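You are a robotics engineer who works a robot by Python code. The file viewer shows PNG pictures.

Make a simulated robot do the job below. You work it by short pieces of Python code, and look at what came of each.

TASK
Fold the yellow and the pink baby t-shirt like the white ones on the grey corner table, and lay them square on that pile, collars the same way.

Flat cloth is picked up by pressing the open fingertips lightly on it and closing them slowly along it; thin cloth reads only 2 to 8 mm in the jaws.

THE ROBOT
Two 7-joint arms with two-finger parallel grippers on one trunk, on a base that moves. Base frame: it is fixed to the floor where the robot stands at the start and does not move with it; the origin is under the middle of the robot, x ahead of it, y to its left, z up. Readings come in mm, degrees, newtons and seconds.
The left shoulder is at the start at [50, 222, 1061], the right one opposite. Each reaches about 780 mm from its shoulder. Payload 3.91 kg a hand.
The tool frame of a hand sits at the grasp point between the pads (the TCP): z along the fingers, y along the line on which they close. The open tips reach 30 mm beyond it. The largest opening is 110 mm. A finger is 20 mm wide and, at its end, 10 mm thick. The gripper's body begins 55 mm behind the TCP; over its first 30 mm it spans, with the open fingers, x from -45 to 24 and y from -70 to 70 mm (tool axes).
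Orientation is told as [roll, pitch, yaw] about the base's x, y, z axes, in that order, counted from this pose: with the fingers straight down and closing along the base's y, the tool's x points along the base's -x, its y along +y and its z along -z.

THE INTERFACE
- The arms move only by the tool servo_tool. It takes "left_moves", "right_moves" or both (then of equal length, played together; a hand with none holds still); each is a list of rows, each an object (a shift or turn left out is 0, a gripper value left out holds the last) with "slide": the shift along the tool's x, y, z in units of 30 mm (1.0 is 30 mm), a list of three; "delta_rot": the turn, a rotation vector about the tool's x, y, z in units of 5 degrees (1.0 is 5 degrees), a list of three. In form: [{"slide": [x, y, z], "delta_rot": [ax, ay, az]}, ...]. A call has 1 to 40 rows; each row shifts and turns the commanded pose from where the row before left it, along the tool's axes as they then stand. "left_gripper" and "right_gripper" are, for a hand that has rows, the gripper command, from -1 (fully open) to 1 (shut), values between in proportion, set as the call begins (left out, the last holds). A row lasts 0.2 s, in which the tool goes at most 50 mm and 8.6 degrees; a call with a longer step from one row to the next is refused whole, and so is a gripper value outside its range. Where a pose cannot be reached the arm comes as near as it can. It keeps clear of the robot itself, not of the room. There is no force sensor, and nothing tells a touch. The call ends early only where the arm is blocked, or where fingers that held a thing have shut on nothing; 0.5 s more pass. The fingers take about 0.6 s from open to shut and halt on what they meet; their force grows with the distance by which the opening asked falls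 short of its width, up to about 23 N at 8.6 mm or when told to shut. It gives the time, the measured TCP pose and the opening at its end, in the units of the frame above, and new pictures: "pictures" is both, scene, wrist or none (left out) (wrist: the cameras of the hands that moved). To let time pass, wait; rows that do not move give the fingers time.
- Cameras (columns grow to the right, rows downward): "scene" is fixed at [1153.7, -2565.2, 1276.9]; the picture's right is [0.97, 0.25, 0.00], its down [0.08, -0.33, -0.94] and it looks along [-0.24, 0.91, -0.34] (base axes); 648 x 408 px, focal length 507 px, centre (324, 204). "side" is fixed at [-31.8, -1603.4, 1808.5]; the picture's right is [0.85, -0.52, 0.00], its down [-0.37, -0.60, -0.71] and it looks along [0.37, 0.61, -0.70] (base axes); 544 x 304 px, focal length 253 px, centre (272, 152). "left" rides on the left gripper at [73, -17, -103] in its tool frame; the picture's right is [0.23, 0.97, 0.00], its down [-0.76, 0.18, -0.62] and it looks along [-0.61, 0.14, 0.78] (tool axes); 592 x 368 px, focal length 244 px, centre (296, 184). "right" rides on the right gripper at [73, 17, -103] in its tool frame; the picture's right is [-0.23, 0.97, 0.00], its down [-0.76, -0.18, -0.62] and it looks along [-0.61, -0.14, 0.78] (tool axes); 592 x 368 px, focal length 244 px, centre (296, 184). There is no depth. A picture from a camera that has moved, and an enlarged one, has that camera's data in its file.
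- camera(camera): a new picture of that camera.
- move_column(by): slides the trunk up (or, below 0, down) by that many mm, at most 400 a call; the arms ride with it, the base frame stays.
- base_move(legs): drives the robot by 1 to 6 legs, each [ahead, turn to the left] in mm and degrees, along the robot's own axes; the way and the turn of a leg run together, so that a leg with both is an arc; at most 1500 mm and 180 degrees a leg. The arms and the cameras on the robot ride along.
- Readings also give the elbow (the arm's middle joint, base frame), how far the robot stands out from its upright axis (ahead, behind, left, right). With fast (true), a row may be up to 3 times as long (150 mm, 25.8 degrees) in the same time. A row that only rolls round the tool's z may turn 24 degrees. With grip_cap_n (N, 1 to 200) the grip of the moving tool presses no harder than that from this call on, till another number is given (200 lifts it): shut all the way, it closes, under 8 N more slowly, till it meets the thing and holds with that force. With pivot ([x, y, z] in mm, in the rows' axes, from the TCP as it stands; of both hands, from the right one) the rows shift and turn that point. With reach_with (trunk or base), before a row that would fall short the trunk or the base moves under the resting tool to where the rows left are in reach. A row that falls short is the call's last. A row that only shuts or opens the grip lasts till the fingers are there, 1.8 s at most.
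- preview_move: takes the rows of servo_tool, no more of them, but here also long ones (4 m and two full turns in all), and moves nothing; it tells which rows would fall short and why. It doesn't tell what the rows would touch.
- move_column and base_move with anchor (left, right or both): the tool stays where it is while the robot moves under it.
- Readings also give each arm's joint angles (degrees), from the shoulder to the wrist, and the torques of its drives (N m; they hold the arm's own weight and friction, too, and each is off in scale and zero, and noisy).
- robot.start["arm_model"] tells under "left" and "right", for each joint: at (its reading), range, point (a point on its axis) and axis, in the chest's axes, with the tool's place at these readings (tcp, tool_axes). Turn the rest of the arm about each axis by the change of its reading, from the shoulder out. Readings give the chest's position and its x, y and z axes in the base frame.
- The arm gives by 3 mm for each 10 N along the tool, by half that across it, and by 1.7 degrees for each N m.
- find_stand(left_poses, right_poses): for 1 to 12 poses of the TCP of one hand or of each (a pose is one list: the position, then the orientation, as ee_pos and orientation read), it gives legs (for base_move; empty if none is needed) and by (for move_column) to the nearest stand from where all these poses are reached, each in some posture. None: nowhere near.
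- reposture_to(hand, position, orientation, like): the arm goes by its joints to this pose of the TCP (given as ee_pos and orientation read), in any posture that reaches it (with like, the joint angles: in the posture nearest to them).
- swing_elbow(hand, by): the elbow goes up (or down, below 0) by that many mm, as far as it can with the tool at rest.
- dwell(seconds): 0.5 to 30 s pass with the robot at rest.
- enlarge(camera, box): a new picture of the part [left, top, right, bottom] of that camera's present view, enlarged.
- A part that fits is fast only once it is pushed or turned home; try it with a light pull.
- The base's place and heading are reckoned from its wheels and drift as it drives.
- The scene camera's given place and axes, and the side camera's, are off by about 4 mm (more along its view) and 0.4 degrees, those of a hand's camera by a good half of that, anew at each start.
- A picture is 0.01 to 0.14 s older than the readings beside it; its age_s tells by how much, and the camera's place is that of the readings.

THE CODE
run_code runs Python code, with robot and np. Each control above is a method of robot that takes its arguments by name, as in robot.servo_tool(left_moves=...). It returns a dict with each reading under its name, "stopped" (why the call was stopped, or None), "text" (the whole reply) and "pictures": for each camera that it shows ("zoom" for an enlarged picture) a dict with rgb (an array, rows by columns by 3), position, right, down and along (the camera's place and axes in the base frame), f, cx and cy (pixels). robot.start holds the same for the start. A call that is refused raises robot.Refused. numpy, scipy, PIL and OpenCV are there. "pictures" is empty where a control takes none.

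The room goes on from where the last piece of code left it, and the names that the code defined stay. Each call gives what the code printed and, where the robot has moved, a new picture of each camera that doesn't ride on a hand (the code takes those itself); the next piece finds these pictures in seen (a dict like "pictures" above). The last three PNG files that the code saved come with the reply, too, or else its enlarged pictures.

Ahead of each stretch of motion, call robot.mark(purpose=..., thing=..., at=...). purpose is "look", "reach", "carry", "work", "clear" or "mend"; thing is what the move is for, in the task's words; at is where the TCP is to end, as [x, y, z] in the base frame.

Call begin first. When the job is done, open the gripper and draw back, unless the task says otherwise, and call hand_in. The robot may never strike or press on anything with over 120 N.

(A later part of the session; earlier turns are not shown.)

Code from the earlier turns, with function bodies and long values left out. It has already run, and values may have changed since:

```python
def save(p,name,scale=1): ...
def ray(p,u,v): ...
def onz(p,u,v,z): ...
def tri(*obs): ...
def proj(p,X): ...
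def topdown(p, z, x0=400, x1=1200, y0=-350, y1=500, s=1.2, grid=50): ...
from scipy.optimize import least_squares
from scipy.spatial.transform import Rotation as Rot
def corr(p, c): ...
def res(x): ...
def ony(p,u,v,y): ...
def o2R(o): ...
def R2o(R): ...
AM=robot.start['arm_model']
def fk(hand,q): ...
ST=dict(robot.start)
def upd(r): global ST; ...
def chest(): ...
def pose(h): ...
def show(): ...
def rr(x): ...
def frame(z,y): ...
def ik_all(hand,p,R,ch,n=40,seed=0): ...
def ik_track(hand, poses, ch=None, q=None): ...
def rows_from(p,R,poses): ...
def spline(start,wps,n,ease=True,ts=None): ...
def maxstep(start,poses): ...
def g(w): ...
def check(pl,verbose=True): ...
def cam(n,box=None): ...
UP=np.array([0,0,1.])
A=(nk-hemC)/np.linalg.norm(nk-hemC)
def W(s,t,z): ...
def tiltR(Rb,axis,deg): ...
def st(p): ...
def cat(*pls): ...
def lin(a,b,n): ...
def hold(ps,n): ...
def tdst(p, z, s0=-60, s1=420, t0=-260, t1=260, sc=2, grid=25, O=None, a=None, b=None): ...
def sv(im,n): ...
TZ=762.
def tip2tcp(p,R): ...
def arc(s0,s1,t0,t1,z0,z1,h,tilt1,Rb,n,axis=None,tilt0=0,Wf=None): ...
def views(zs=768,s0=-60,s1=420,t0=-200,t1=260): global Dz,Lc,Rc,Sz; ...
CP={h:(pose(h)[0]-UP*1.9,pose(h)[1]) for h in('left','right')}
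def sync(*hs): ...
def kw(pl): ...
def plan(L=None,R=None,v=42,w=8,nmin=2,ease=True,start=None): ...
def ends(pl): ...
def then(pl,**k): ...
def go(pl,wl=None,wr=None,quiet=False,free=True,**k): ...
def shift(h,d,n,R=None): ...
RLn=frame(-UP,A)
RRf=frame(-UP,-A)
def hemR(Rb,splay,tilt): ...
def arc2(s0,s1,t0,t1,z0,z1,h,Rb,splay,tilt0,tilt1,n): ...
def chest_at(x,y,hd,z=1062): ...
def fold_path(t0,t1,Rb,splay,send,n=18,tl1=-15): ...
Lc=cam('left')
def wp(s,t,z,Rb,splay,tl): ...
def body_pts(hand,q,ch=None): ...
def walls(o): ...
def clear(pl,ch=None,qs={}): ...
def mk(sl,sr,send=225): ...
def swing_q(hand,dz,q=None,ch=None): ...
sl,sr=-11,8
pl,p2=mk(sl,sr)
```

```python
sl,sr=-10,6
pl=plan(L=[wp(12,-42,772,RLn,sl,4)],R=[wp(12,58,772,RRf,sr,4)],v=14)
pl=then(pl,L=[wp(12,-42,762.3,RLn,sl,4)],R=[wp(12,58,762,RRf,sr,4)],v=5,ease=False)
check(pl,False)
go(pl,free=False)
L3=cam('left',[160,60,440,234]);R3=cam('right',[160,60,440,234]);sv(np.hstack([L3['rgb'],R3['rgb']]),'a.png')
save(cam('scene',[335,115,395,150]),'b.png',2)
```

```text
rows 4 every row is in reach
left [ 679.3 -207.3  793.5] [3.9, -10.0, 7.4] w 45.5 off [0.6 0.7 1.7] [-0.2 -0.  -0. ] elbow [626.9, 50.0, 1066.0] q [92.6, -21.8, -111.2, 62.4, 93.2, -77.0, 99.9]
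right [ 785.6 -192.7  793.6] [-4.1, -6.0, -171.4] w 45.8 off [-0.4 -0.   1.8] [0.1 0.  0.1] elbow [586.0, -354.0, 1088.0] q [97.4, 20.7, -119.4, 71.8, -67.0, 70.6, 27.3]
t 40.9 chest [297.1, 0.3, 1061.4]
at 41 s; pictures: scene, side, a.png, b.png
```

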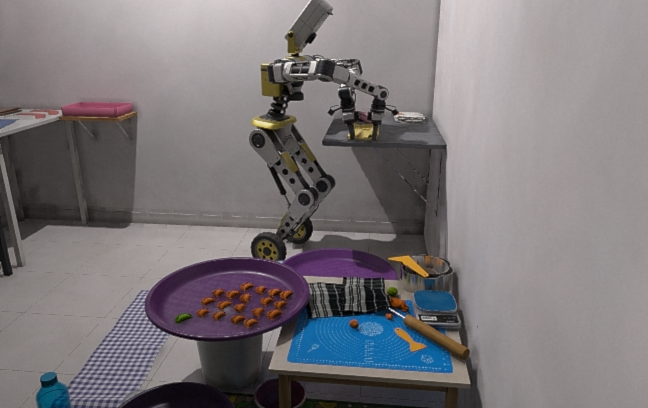

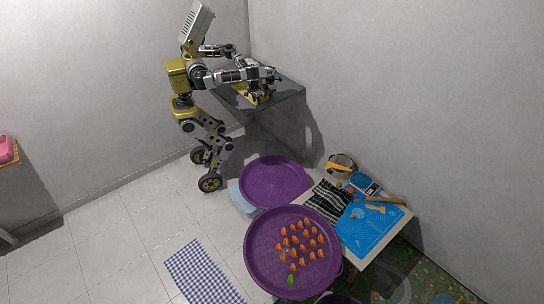

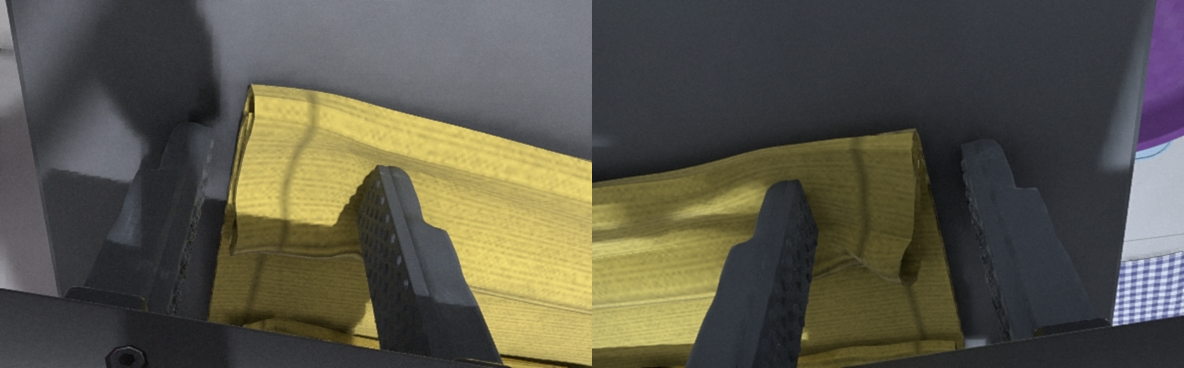

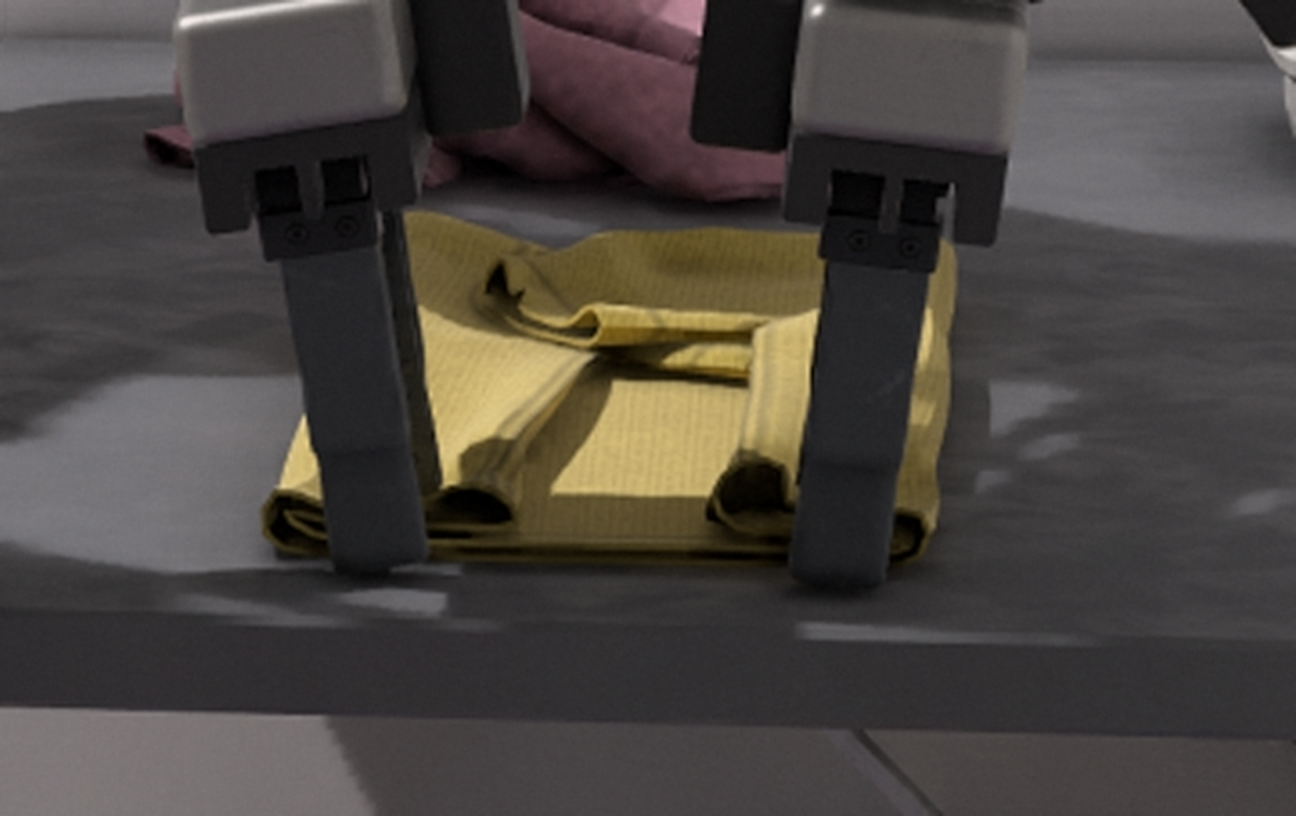

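```python
pl={'left':hold(lin(CP['left'],wp(29,-42,761.3,RLn,sl,6),13),1),'right':hold(lin(CP['right'],wp(29,58,761,RRf,sr,6),13),1)}
go(pl,wl=0,wr=0,grip_cap_n=7,free=False)
L3=cam('left',[160,60,440,234]);R3=cam('right',[160,60,440,234]);sv(np.hstack([L3['rgb'],R3['rgb']]),'a.png')
save(cam('scene',[335,115,395,150]),'b.png',2)
```

```text
left [ 677.3 -192.4  794. ] [5.8, -10.1, 7.1] w 9.2 off [ 0.8 -0.3  3.3] [-0.3 -0.2 -0. ] elbow [632.0, 58.0, 1069.0] q [93.2, -20.0, -111.3, 65.7, 93.1, -78.5, 100.9]
right [ 783.6 -177.2  794. ] [-6.2, -5.9, -171.2] w 6.9 off [-0.1 -0.3  3.3] [ 0.2 -0.   0. ] elbow [587.0, -351.0, 1085.0] q [96.8, 20.1, -118.2, 72.1, -66.2, 69.9, 27.9]
t 44.0 chest [296.9, 0.3, 1061.3]
at 44 s; pictures: scene, side, a.png, b.png
```

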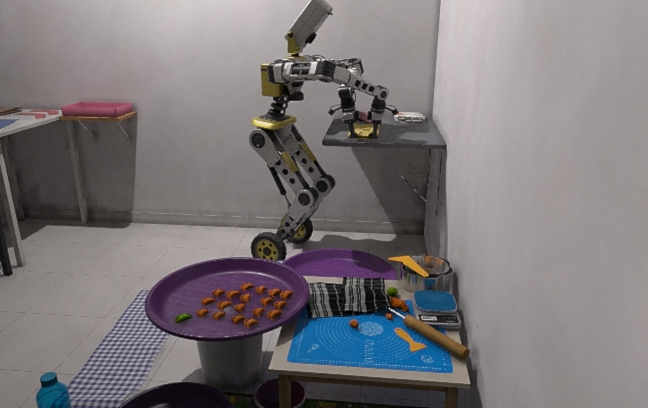

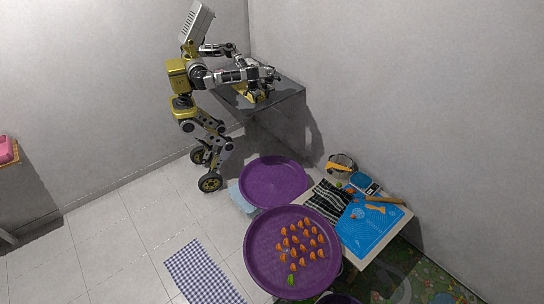

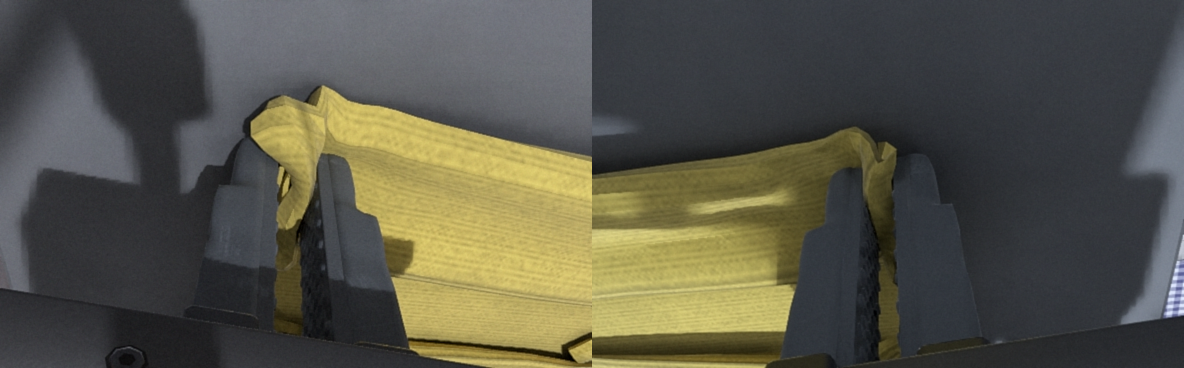

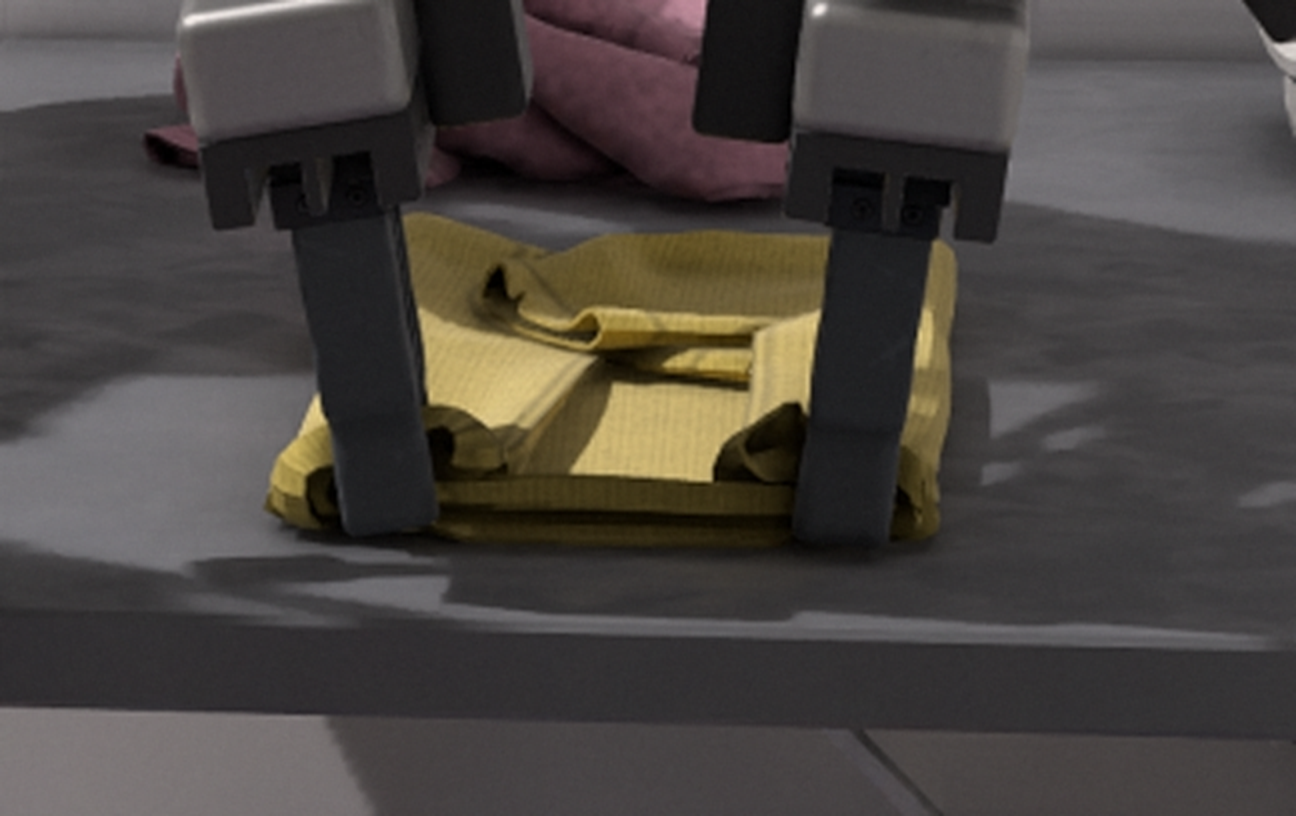

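```python
sl,sr=-11,7
pl=plan(L=[wp(33,-42,TZ+25,RLn,sl,4),wp(42,-42,TZ+100,RLn,sl,0),wp(58,-42,TZ+165,RLn,sl,-3)],R=[wp(33,58,TZ+25,RRf,sr,4),wp(42,58,TZ+100,RRf,sr,1),wp(58,58,TZ+165,RRf,sr,-2)],v=26)
check(pl);clear(pl)
robot.mark(purpose='work',thing='yellow t-shirt, half fold',at=W(225,-42,820).round().tolist())
go(pl,grip_cap_n=12)
views(t0=-150,t1=200)
```

```text
rows 9 every row is in reach
left end q [111.  -4. -96.  86. 100. -84. 105.] elbow [ 645.  133. 1164.] max elbow y 133.0 min elbow z 1076.0 err 0.0
right end q [ 114.   13. -114.   71.  -60.   89.   34.] elbow [ 578. -315. 1174.] max elbow y -315.0 min elbow z 1091.0 err 0.0
arm gap 5.0 at 8 left/far wall [141. 230.] table 77.0
left [ 672.3 -158.5  956.3] [-2.8, -10.9, 8.4] w 6.7 off [ 1.1  0.4 -0.1] [ 0.2  0.1 -0.2] elbow [646.0, 133.0, 1166.0] q [110.9, -4.5, -96.4, 85.7, 100.1, -84.0, 105.1]
right [ 778.2 -144.2  957.2] [1.8, -7.0, -171.9] w 6.9 off [-1.4 -0.2  0.4] [0.2 0.  0.2] elbow [578.9, -318.0, 1172.0] q [113.5, 14.1, -112.5, 71.4, -60.6, 89.7, 34.8]
t 46.2 chest [297.6, 0.0, 1062.6]
at 46 s; pictures: scene, side, a.png, b.png, c.png
```

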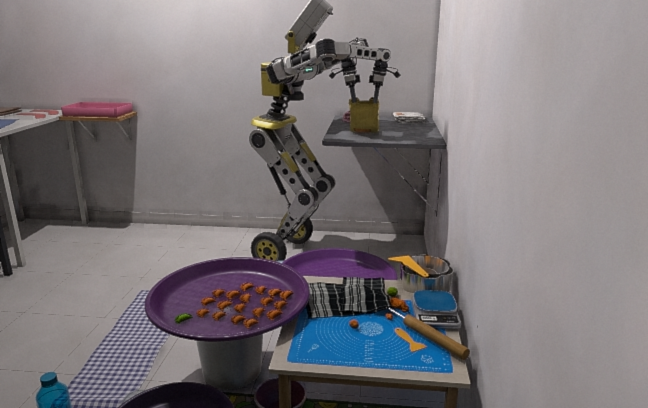

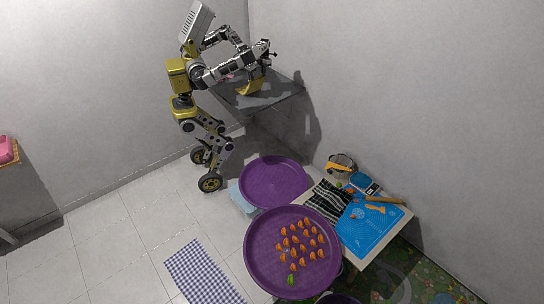

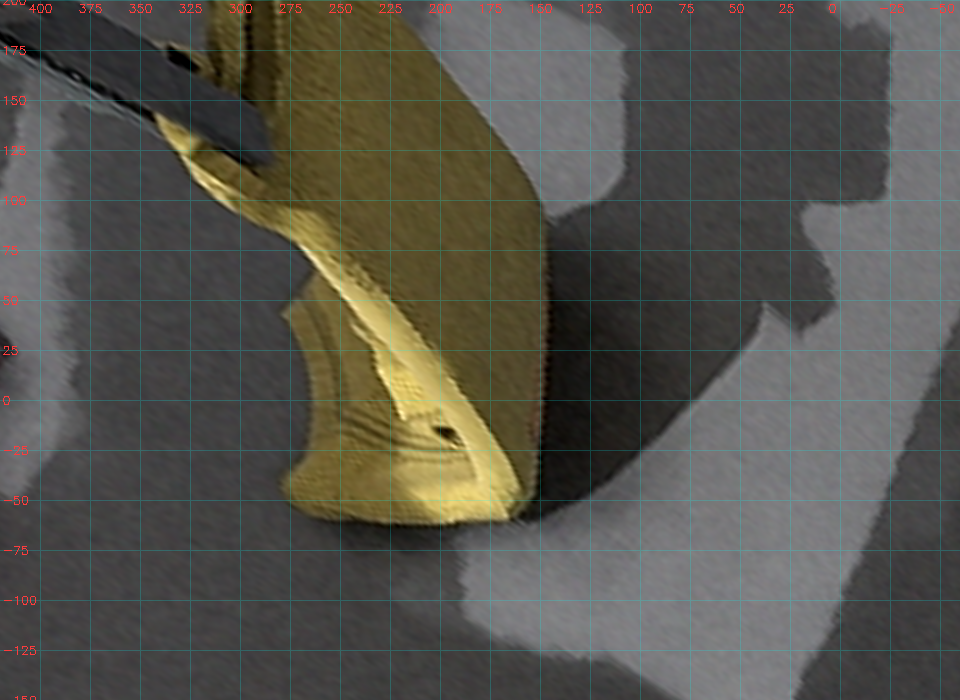

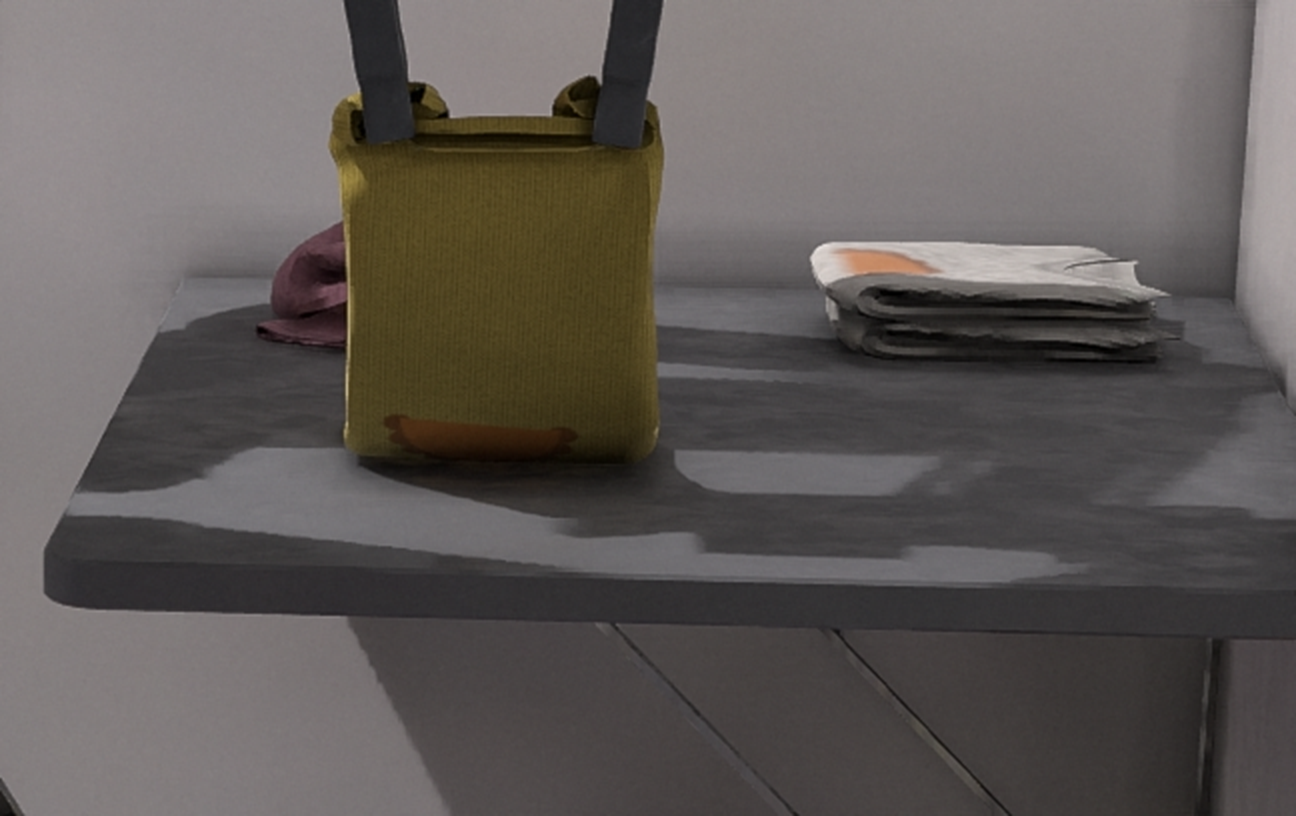

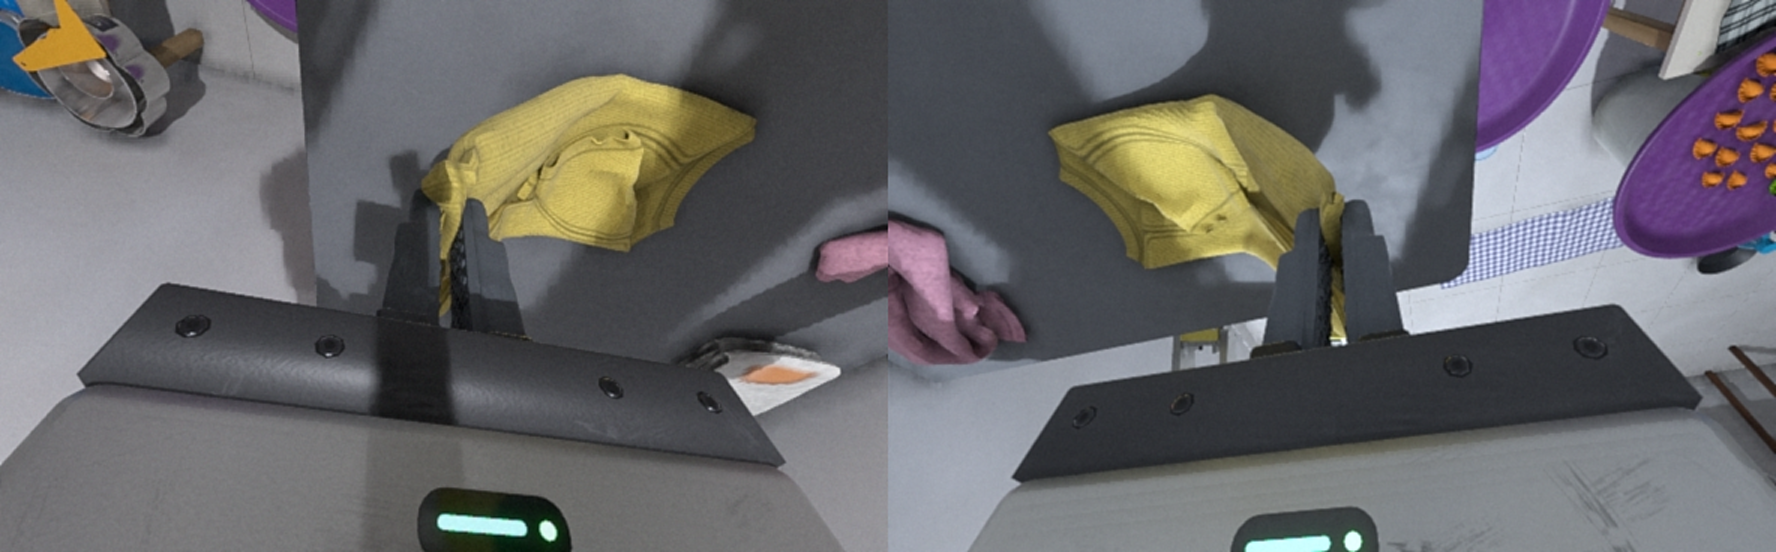

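```python
def marks():
    print('neck',st(onz(Lc,752/1.5,137/1.5,766)),st(onz(Lc,672/1.5,226/1.5,766)))
marks()
pl=plan(L=[wp(62,-42,TZ+143,RLn,sl,-3),wp(88,-42,TZ+130,RLn,sl,-6)],R=[wp(62,58,TZ+143,RRf,sr,-2),wp(88,58,TZ+130,RRf,sr,-4)],v=13)
check(pl);clear(pl)
go(pl)
views(t0=-150,t1=200)
```

```text
neck [278.2 -48.3] [280.7  42.3]
rows 5 every row is in reach
left end q [108.   3. -99.  98.  95. -77. 111.] elbow [ 658.  170. 1154.] max elbow y 170.0 min elbow z 1154.0 err 0.0
right end q [ 111.    9. -114.   71.  -62.   86.   39.] elbow [ 591. -294. 1159.] max elbow y -294.0 min elbow z 1159.0 err 0.0
arm gap 7.0 at 0 left/far wall [142. 230.] table 196.0
left [ 666.8 -127.5  920.9] [-6.1, -11.1, 9.6] w 6.7 off [ 0.1  0.2 -0.4] [ 0.  -0.2  0.3] elbow [659.0, 170.0, 1152.0] q [108.1, 2.8, -99.1, 98.1, 94.3, -77.9, 111.6]
right [ 776.1 -113.3  921. ] [4.2, -7.1, -172.2] w 6.7 off [ 0.9 -0.1 -0.7] [-0.2  0.1  0.2] elbow [591.0, -291.0, 1162.0] q [111.2, 8.5, -115.3, 71.0, -61.3, 85.8, 38.7]
t 47.9 chest [297.6, 0.0, 1062.3]
at 48 s; pictures: scene, side, a.png, b.png, c.png
```

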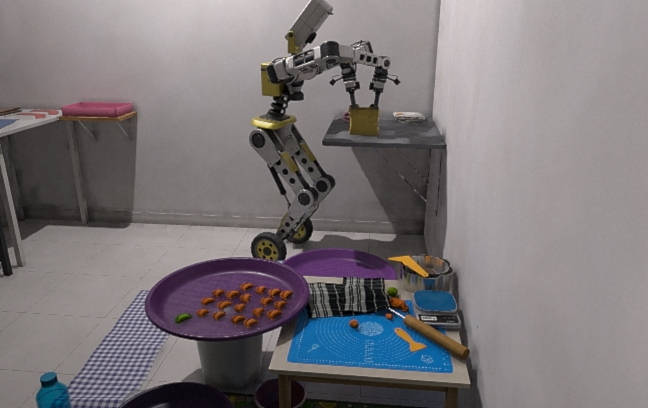

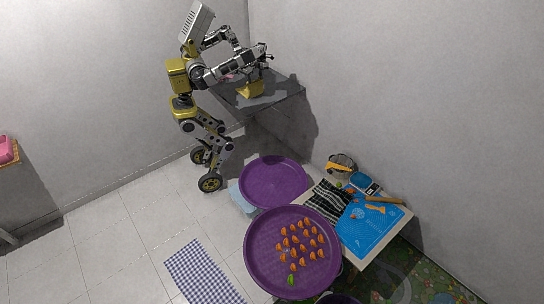

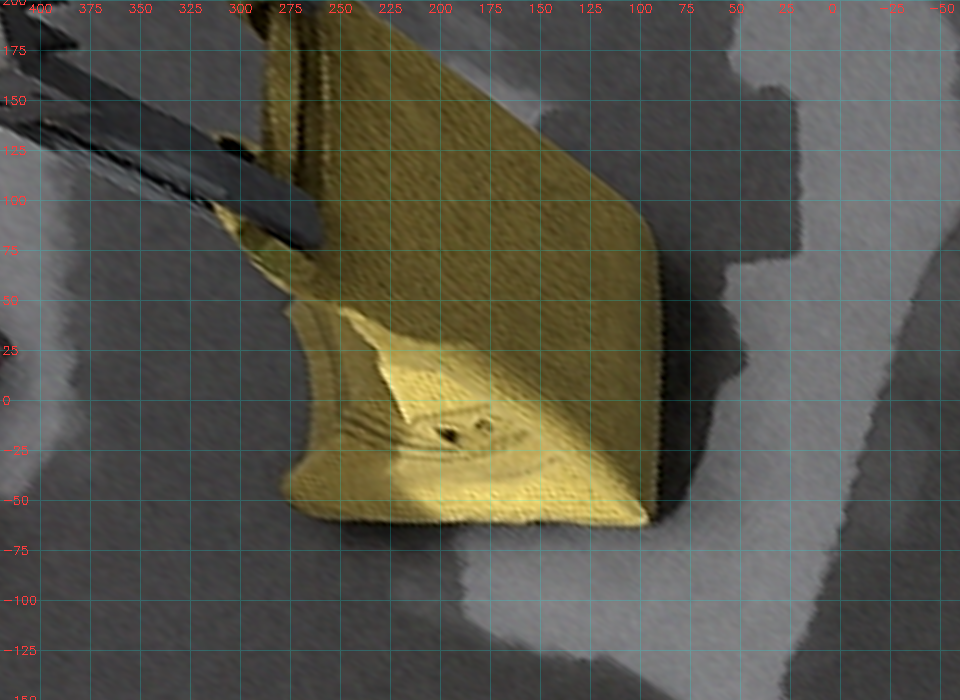

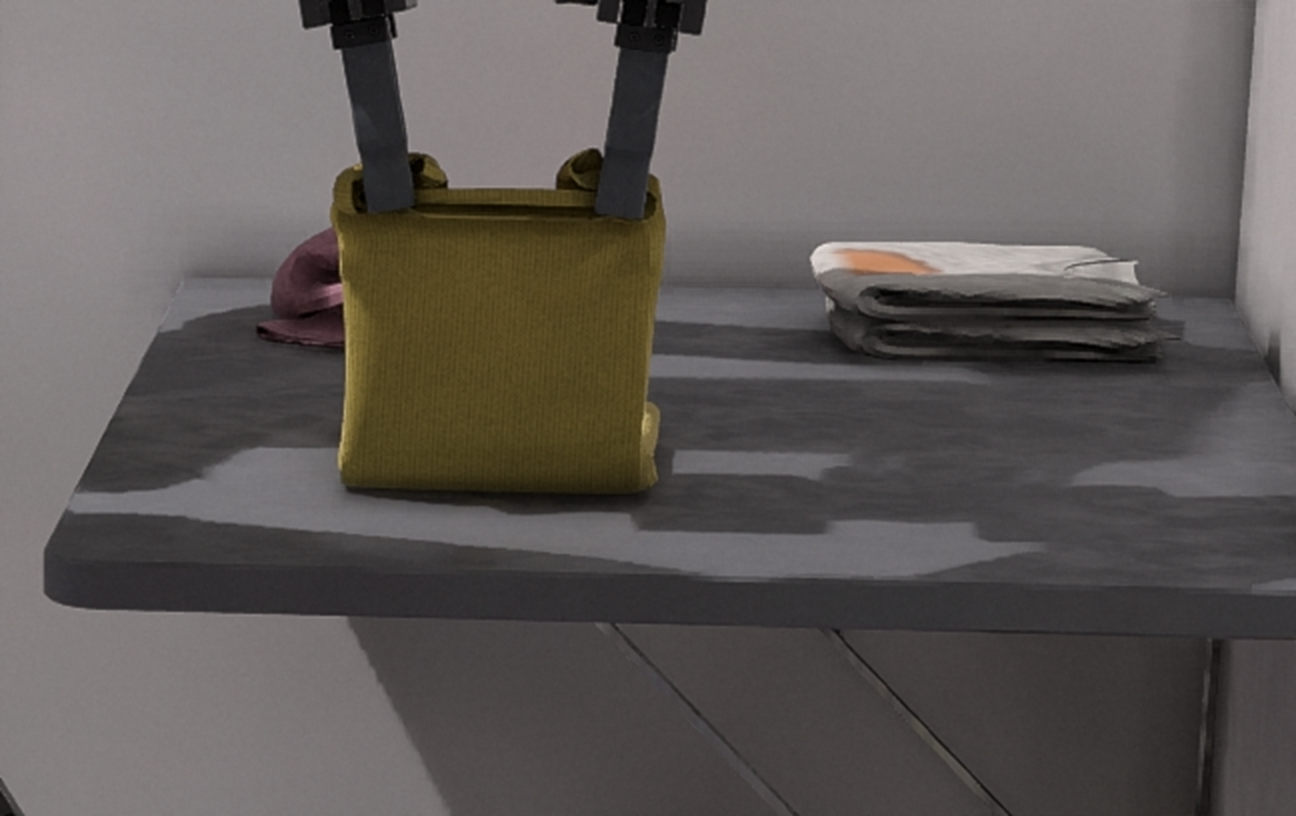

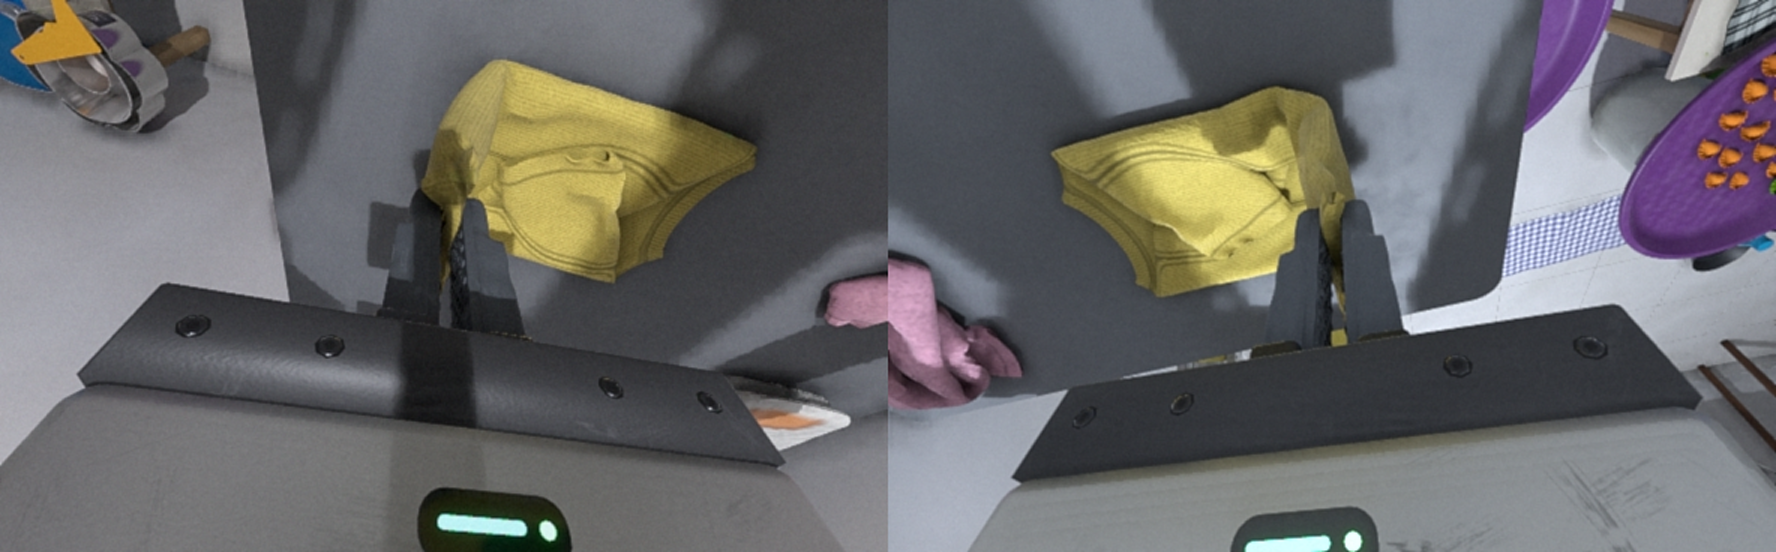

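```python
pl=plan(L=[wp(135,-41,TZ+130,RLn,sl,-10),wp(192,-40,TZ+97,RLn,sl,-17),wp(228,-39,TZ+33,RLn,sl,-24)],R=[wp(135,59,TZ+130,RRf,sr-1,-7),wp(192,60,TZ+97,RRf,sr-4,-11),wp(228,61,TZ+33,RRf,sr-6,-14)],v=26)
check(pl);clear(pl)
go(pl)
views(t0=-150,t1=200)
```

```text
rows 10 every row is in reach
left end q [  95.   42. -112.  134.   58.  -57.  120.] elbow [ 634.  365. 1074.] max elbow y 365.0 min elbow z 1074.0 err 0.0
right end q [ 102.  -20. -121.   57.  -68.   80.   54.] elbow [ 601. -149. 1107.] max elbow y -149.0 min elbow z 1107.0 err 0.0
arm gap 23.0 at 0 left/far wall [ 29. 229.] table 75.0
left [649.   19.6 821.3] [-24.5, -9.8, 12.3] w 6.4 off [ 0.3 -0.5 -0.6] [-0.2  0.2 -0.4] elbow [634.0, 364.0, 1078.0] q [95.8, 41.8, -113.0, 133.8, 58.1, -55.5, 120.3]
right [754.4  30.1 824.1] [14.0, -1.0, -172.3] w 6.4 off [-0.1 -0.4 -0. ] [-0.   0.  -0.2] elbow [605.0, -156.0, 1096.0] q [98.9, -18.0, -116.6, 57.5, -73.4, 82.7, 55.5]
t 51.0 chest [297.6, -0.1, 1062.2]
at 52 s; pictures: scene, side, a.png, b.png, c.png
```

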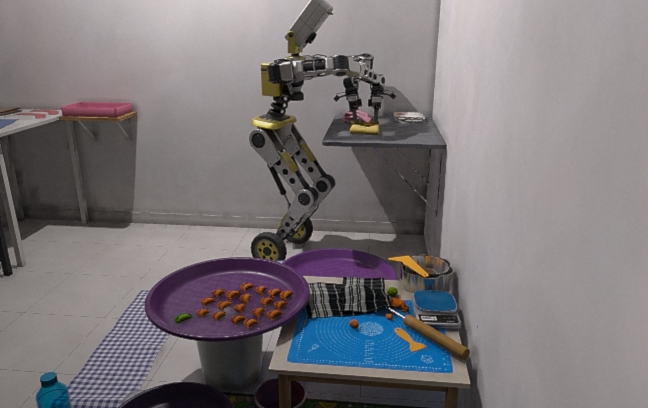

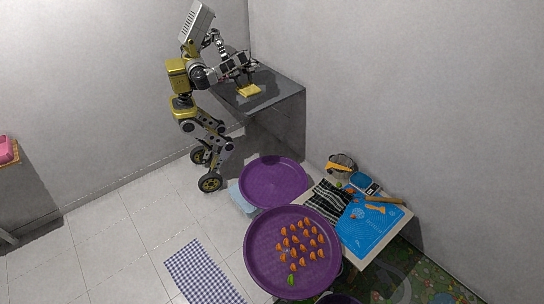

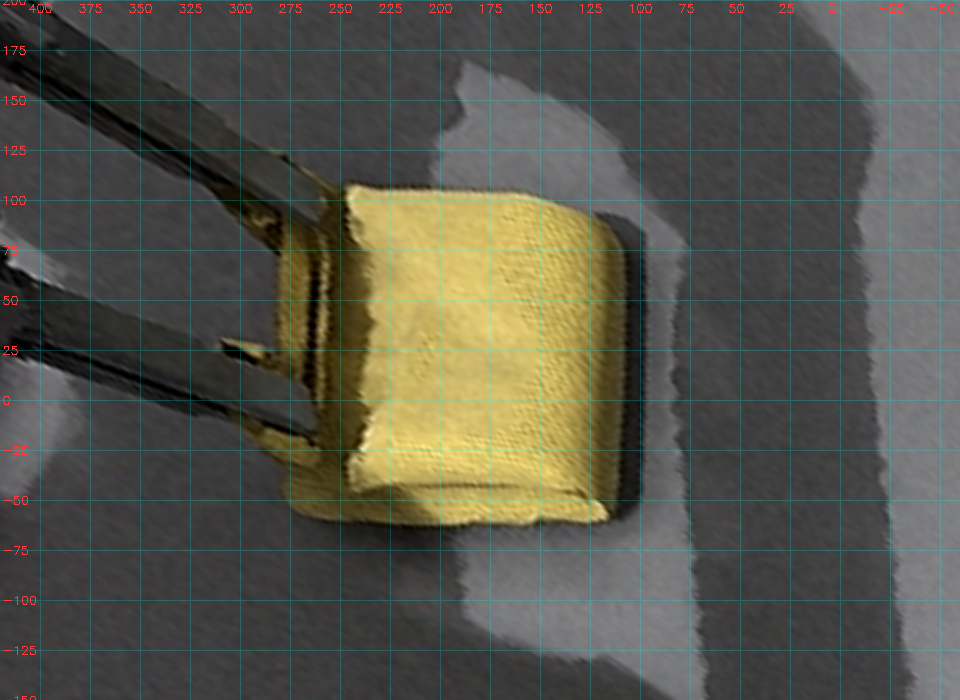

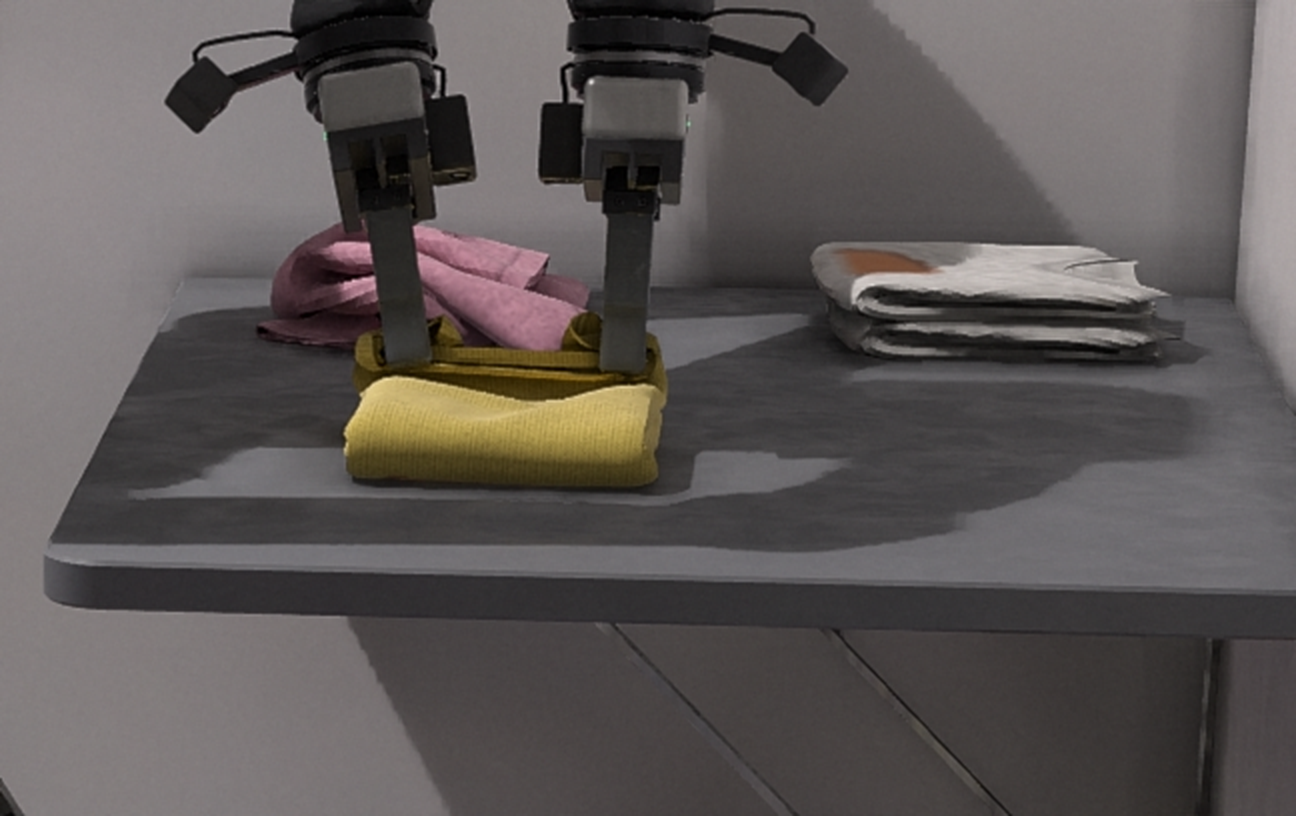

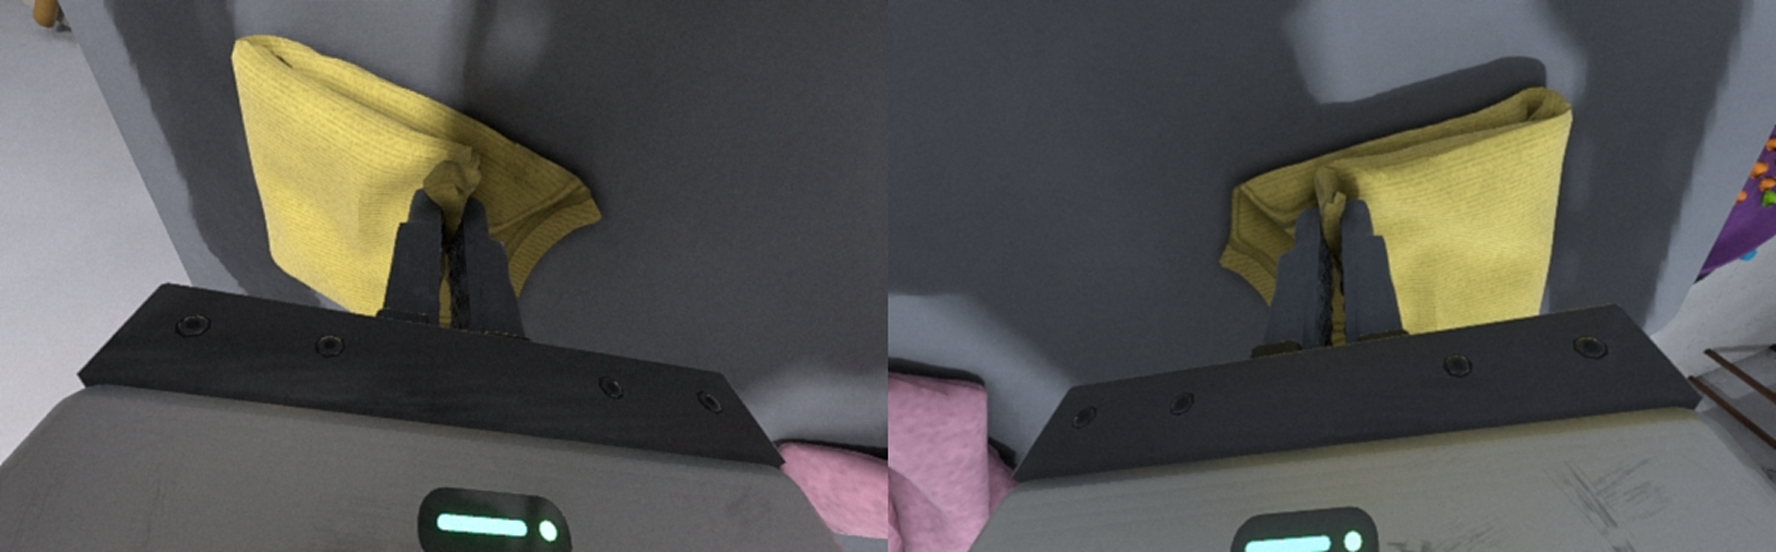

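```python
robot.mark(purpose='clear',thing='yellow t-shirt',at=W(235,-45,880).round().tolist())
pl={'left':[wp(230,-39,TZ+32,RLn,sl,-23),wp(236,-39,TZ+32,RLn,sl,-21)],'right':[wp(230,61,TZ+31,RRf,1,-13),wp(236,61,TZ+31,RRf,1,-11)]}
pl=then(pl,L=[wp(262,-39,TZ+34,RLn,sl,-13),wp(275,-42,TZ+55,RLn,sl,-8),wp(250,-50,TZ+110,RLn,sl,0)],R=[wp(262,61,TZ+33,RRf,1,-5),wp(275,62,TZ+55,RRf,2,0),wp(235,75,TZ+115,RRf,3,4)],v=22)
check(pl);clear(pl)
```

```text
rows 10 every row is in reach
left end q [ 112.   28. -105.  128.   92.  -79.  114.] elbow [ 646.  299. 1159.] max elbow y 362.0 min elbow z 1080.0 err 0.0
right end q [ 103.   -7. -104.   60.  -66.   82.   48.] elbow [ 608. -210. 1124.] max elbow y -158.0 min elbow z 1091.0 err 0.0
arm gap 27.0 at 3 left/far wall [ 32. 221.] table 75.0
at 52 s; pictures: scene, side
```

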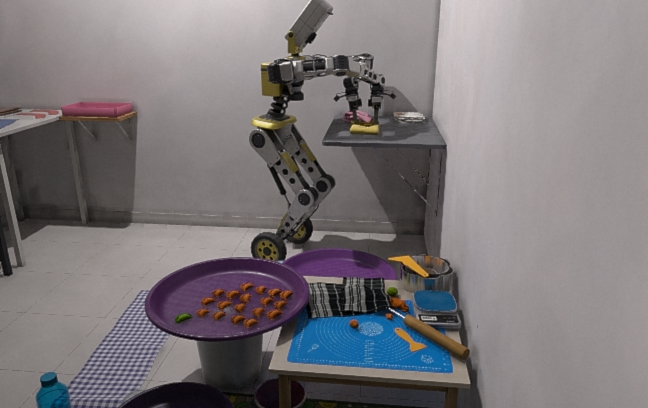

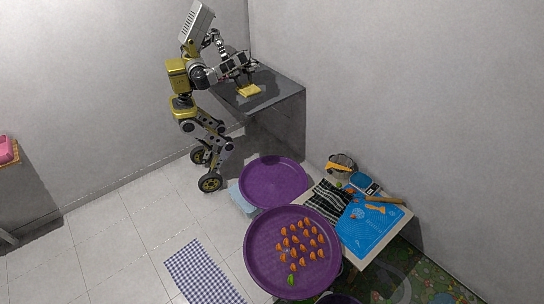

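```python
go(pl,wl=34,wr=34,grip_cap_n=200)
views(t0=-150,t1=200,zs=785)
```

```text
left [636.2  28.5 902. ] [-0.2, -11.2, 8.2] w 34.5 off [-0.2 -0.   0.6] [-0.2 -0.2  0. ] elbow [646.0, 300.0, 1159.0] q [112.1, 27.9, -105.1, 127.9, 92.4, -79.1, 114.1]
right [770.1  30.7 907. ] [-4.1, -2.9, -171.8] w 34.5 off [0.3 0.4 0.1] [ 0.1 -0.1 -0.1] elbow [608.0, -211.0, 1123.0] q [103.2, -7.0, -104.1, 60.3, -65.9, 82.2, 48.0]
t 54.0 chest [297.6, 0.2, 1061.5]
at 54 s; pictures: scene, side, a.png, b.png, c.png
```

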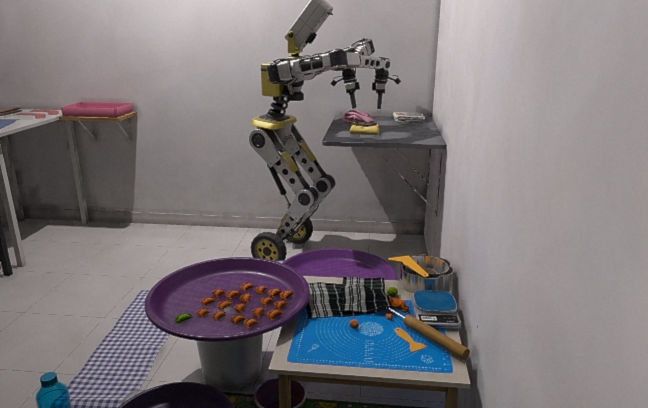

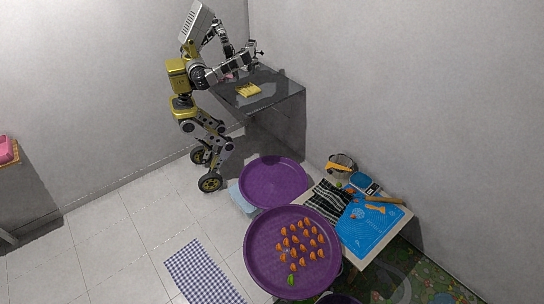

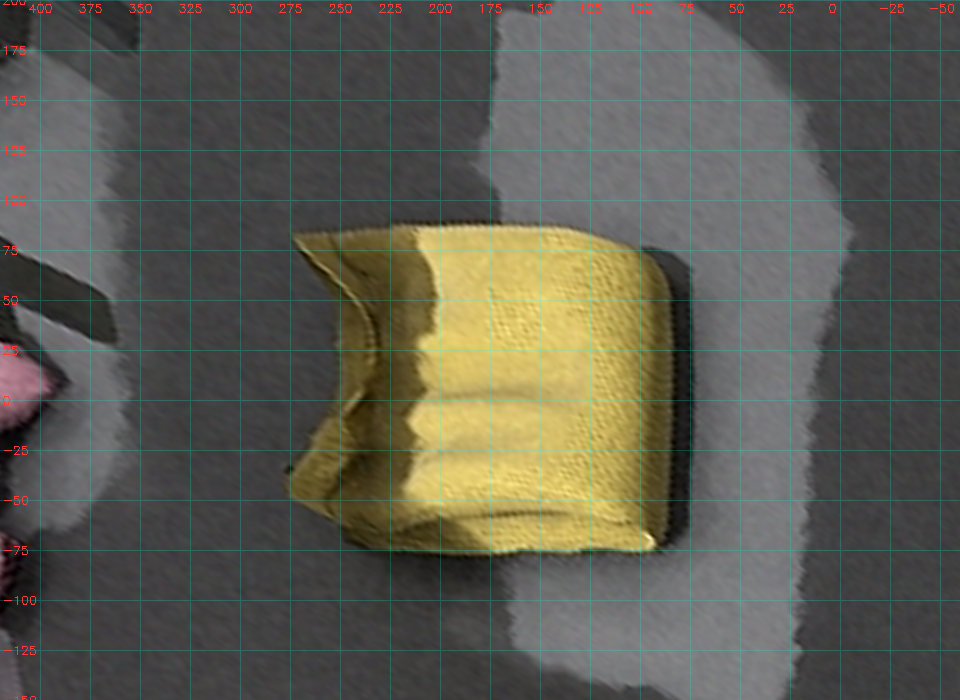

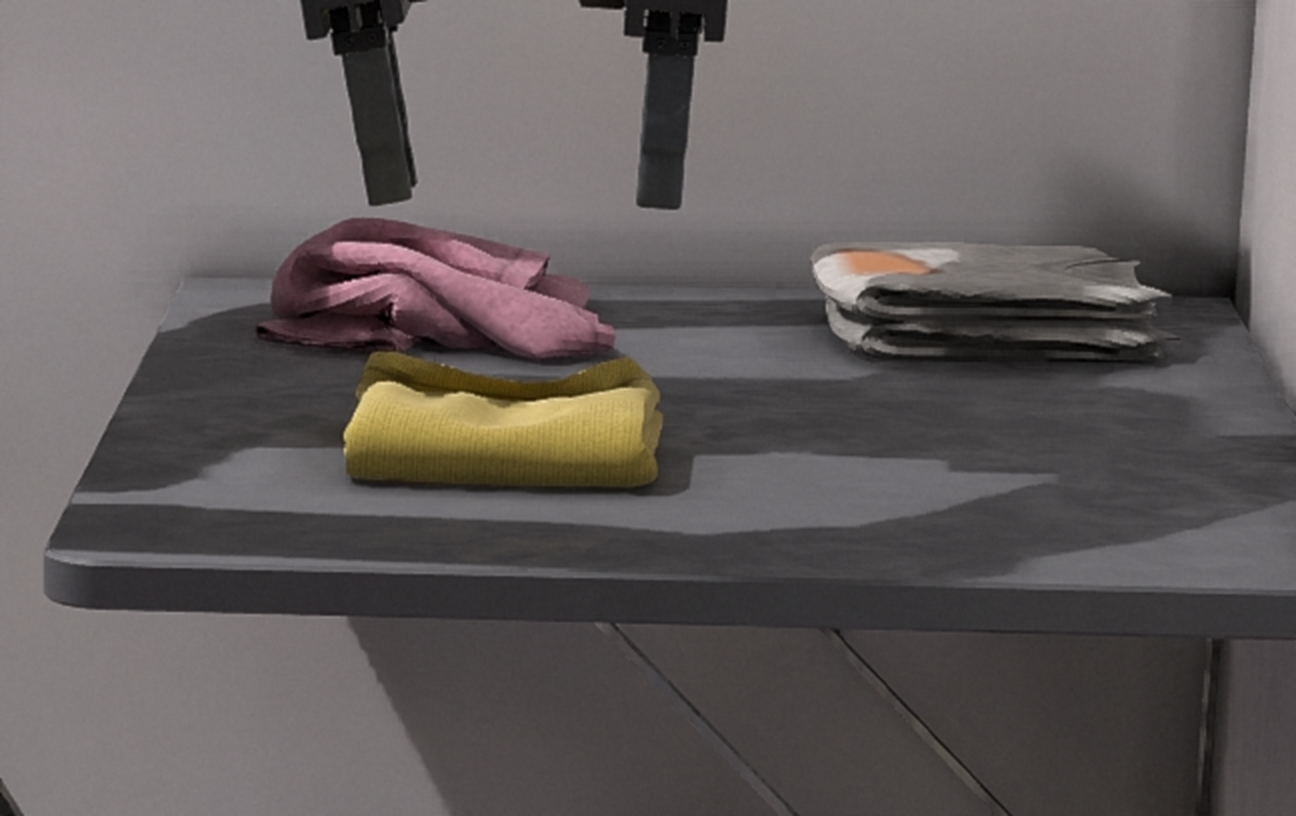

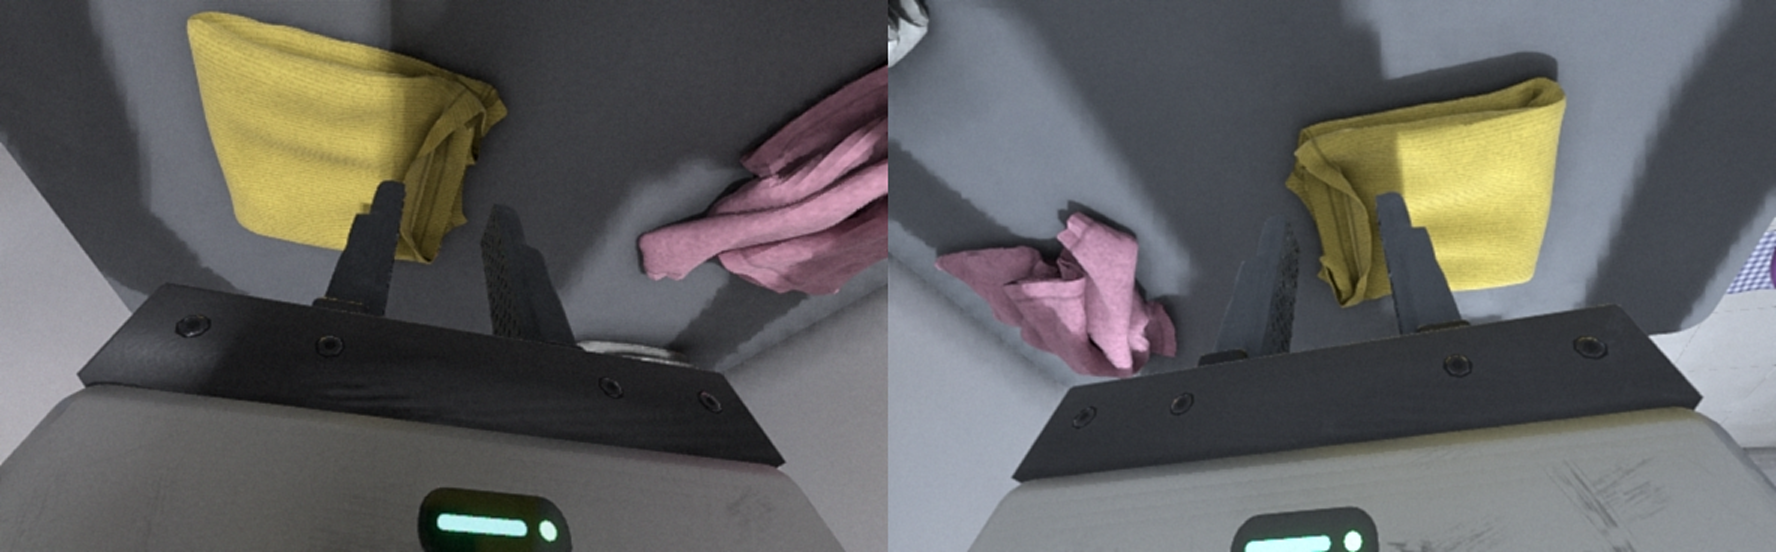

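```python
La=cam('left',[110,0,400,180]);Ra=cam('right',[220,40,480,210])
save(La,'a.png',2.4);save(Ra,'b.png',2.4);save(cam('side',[232,78,268,102]),'c.png',2)
```

```text
at 54 s; pictures: a.png, b.png, c.png
```

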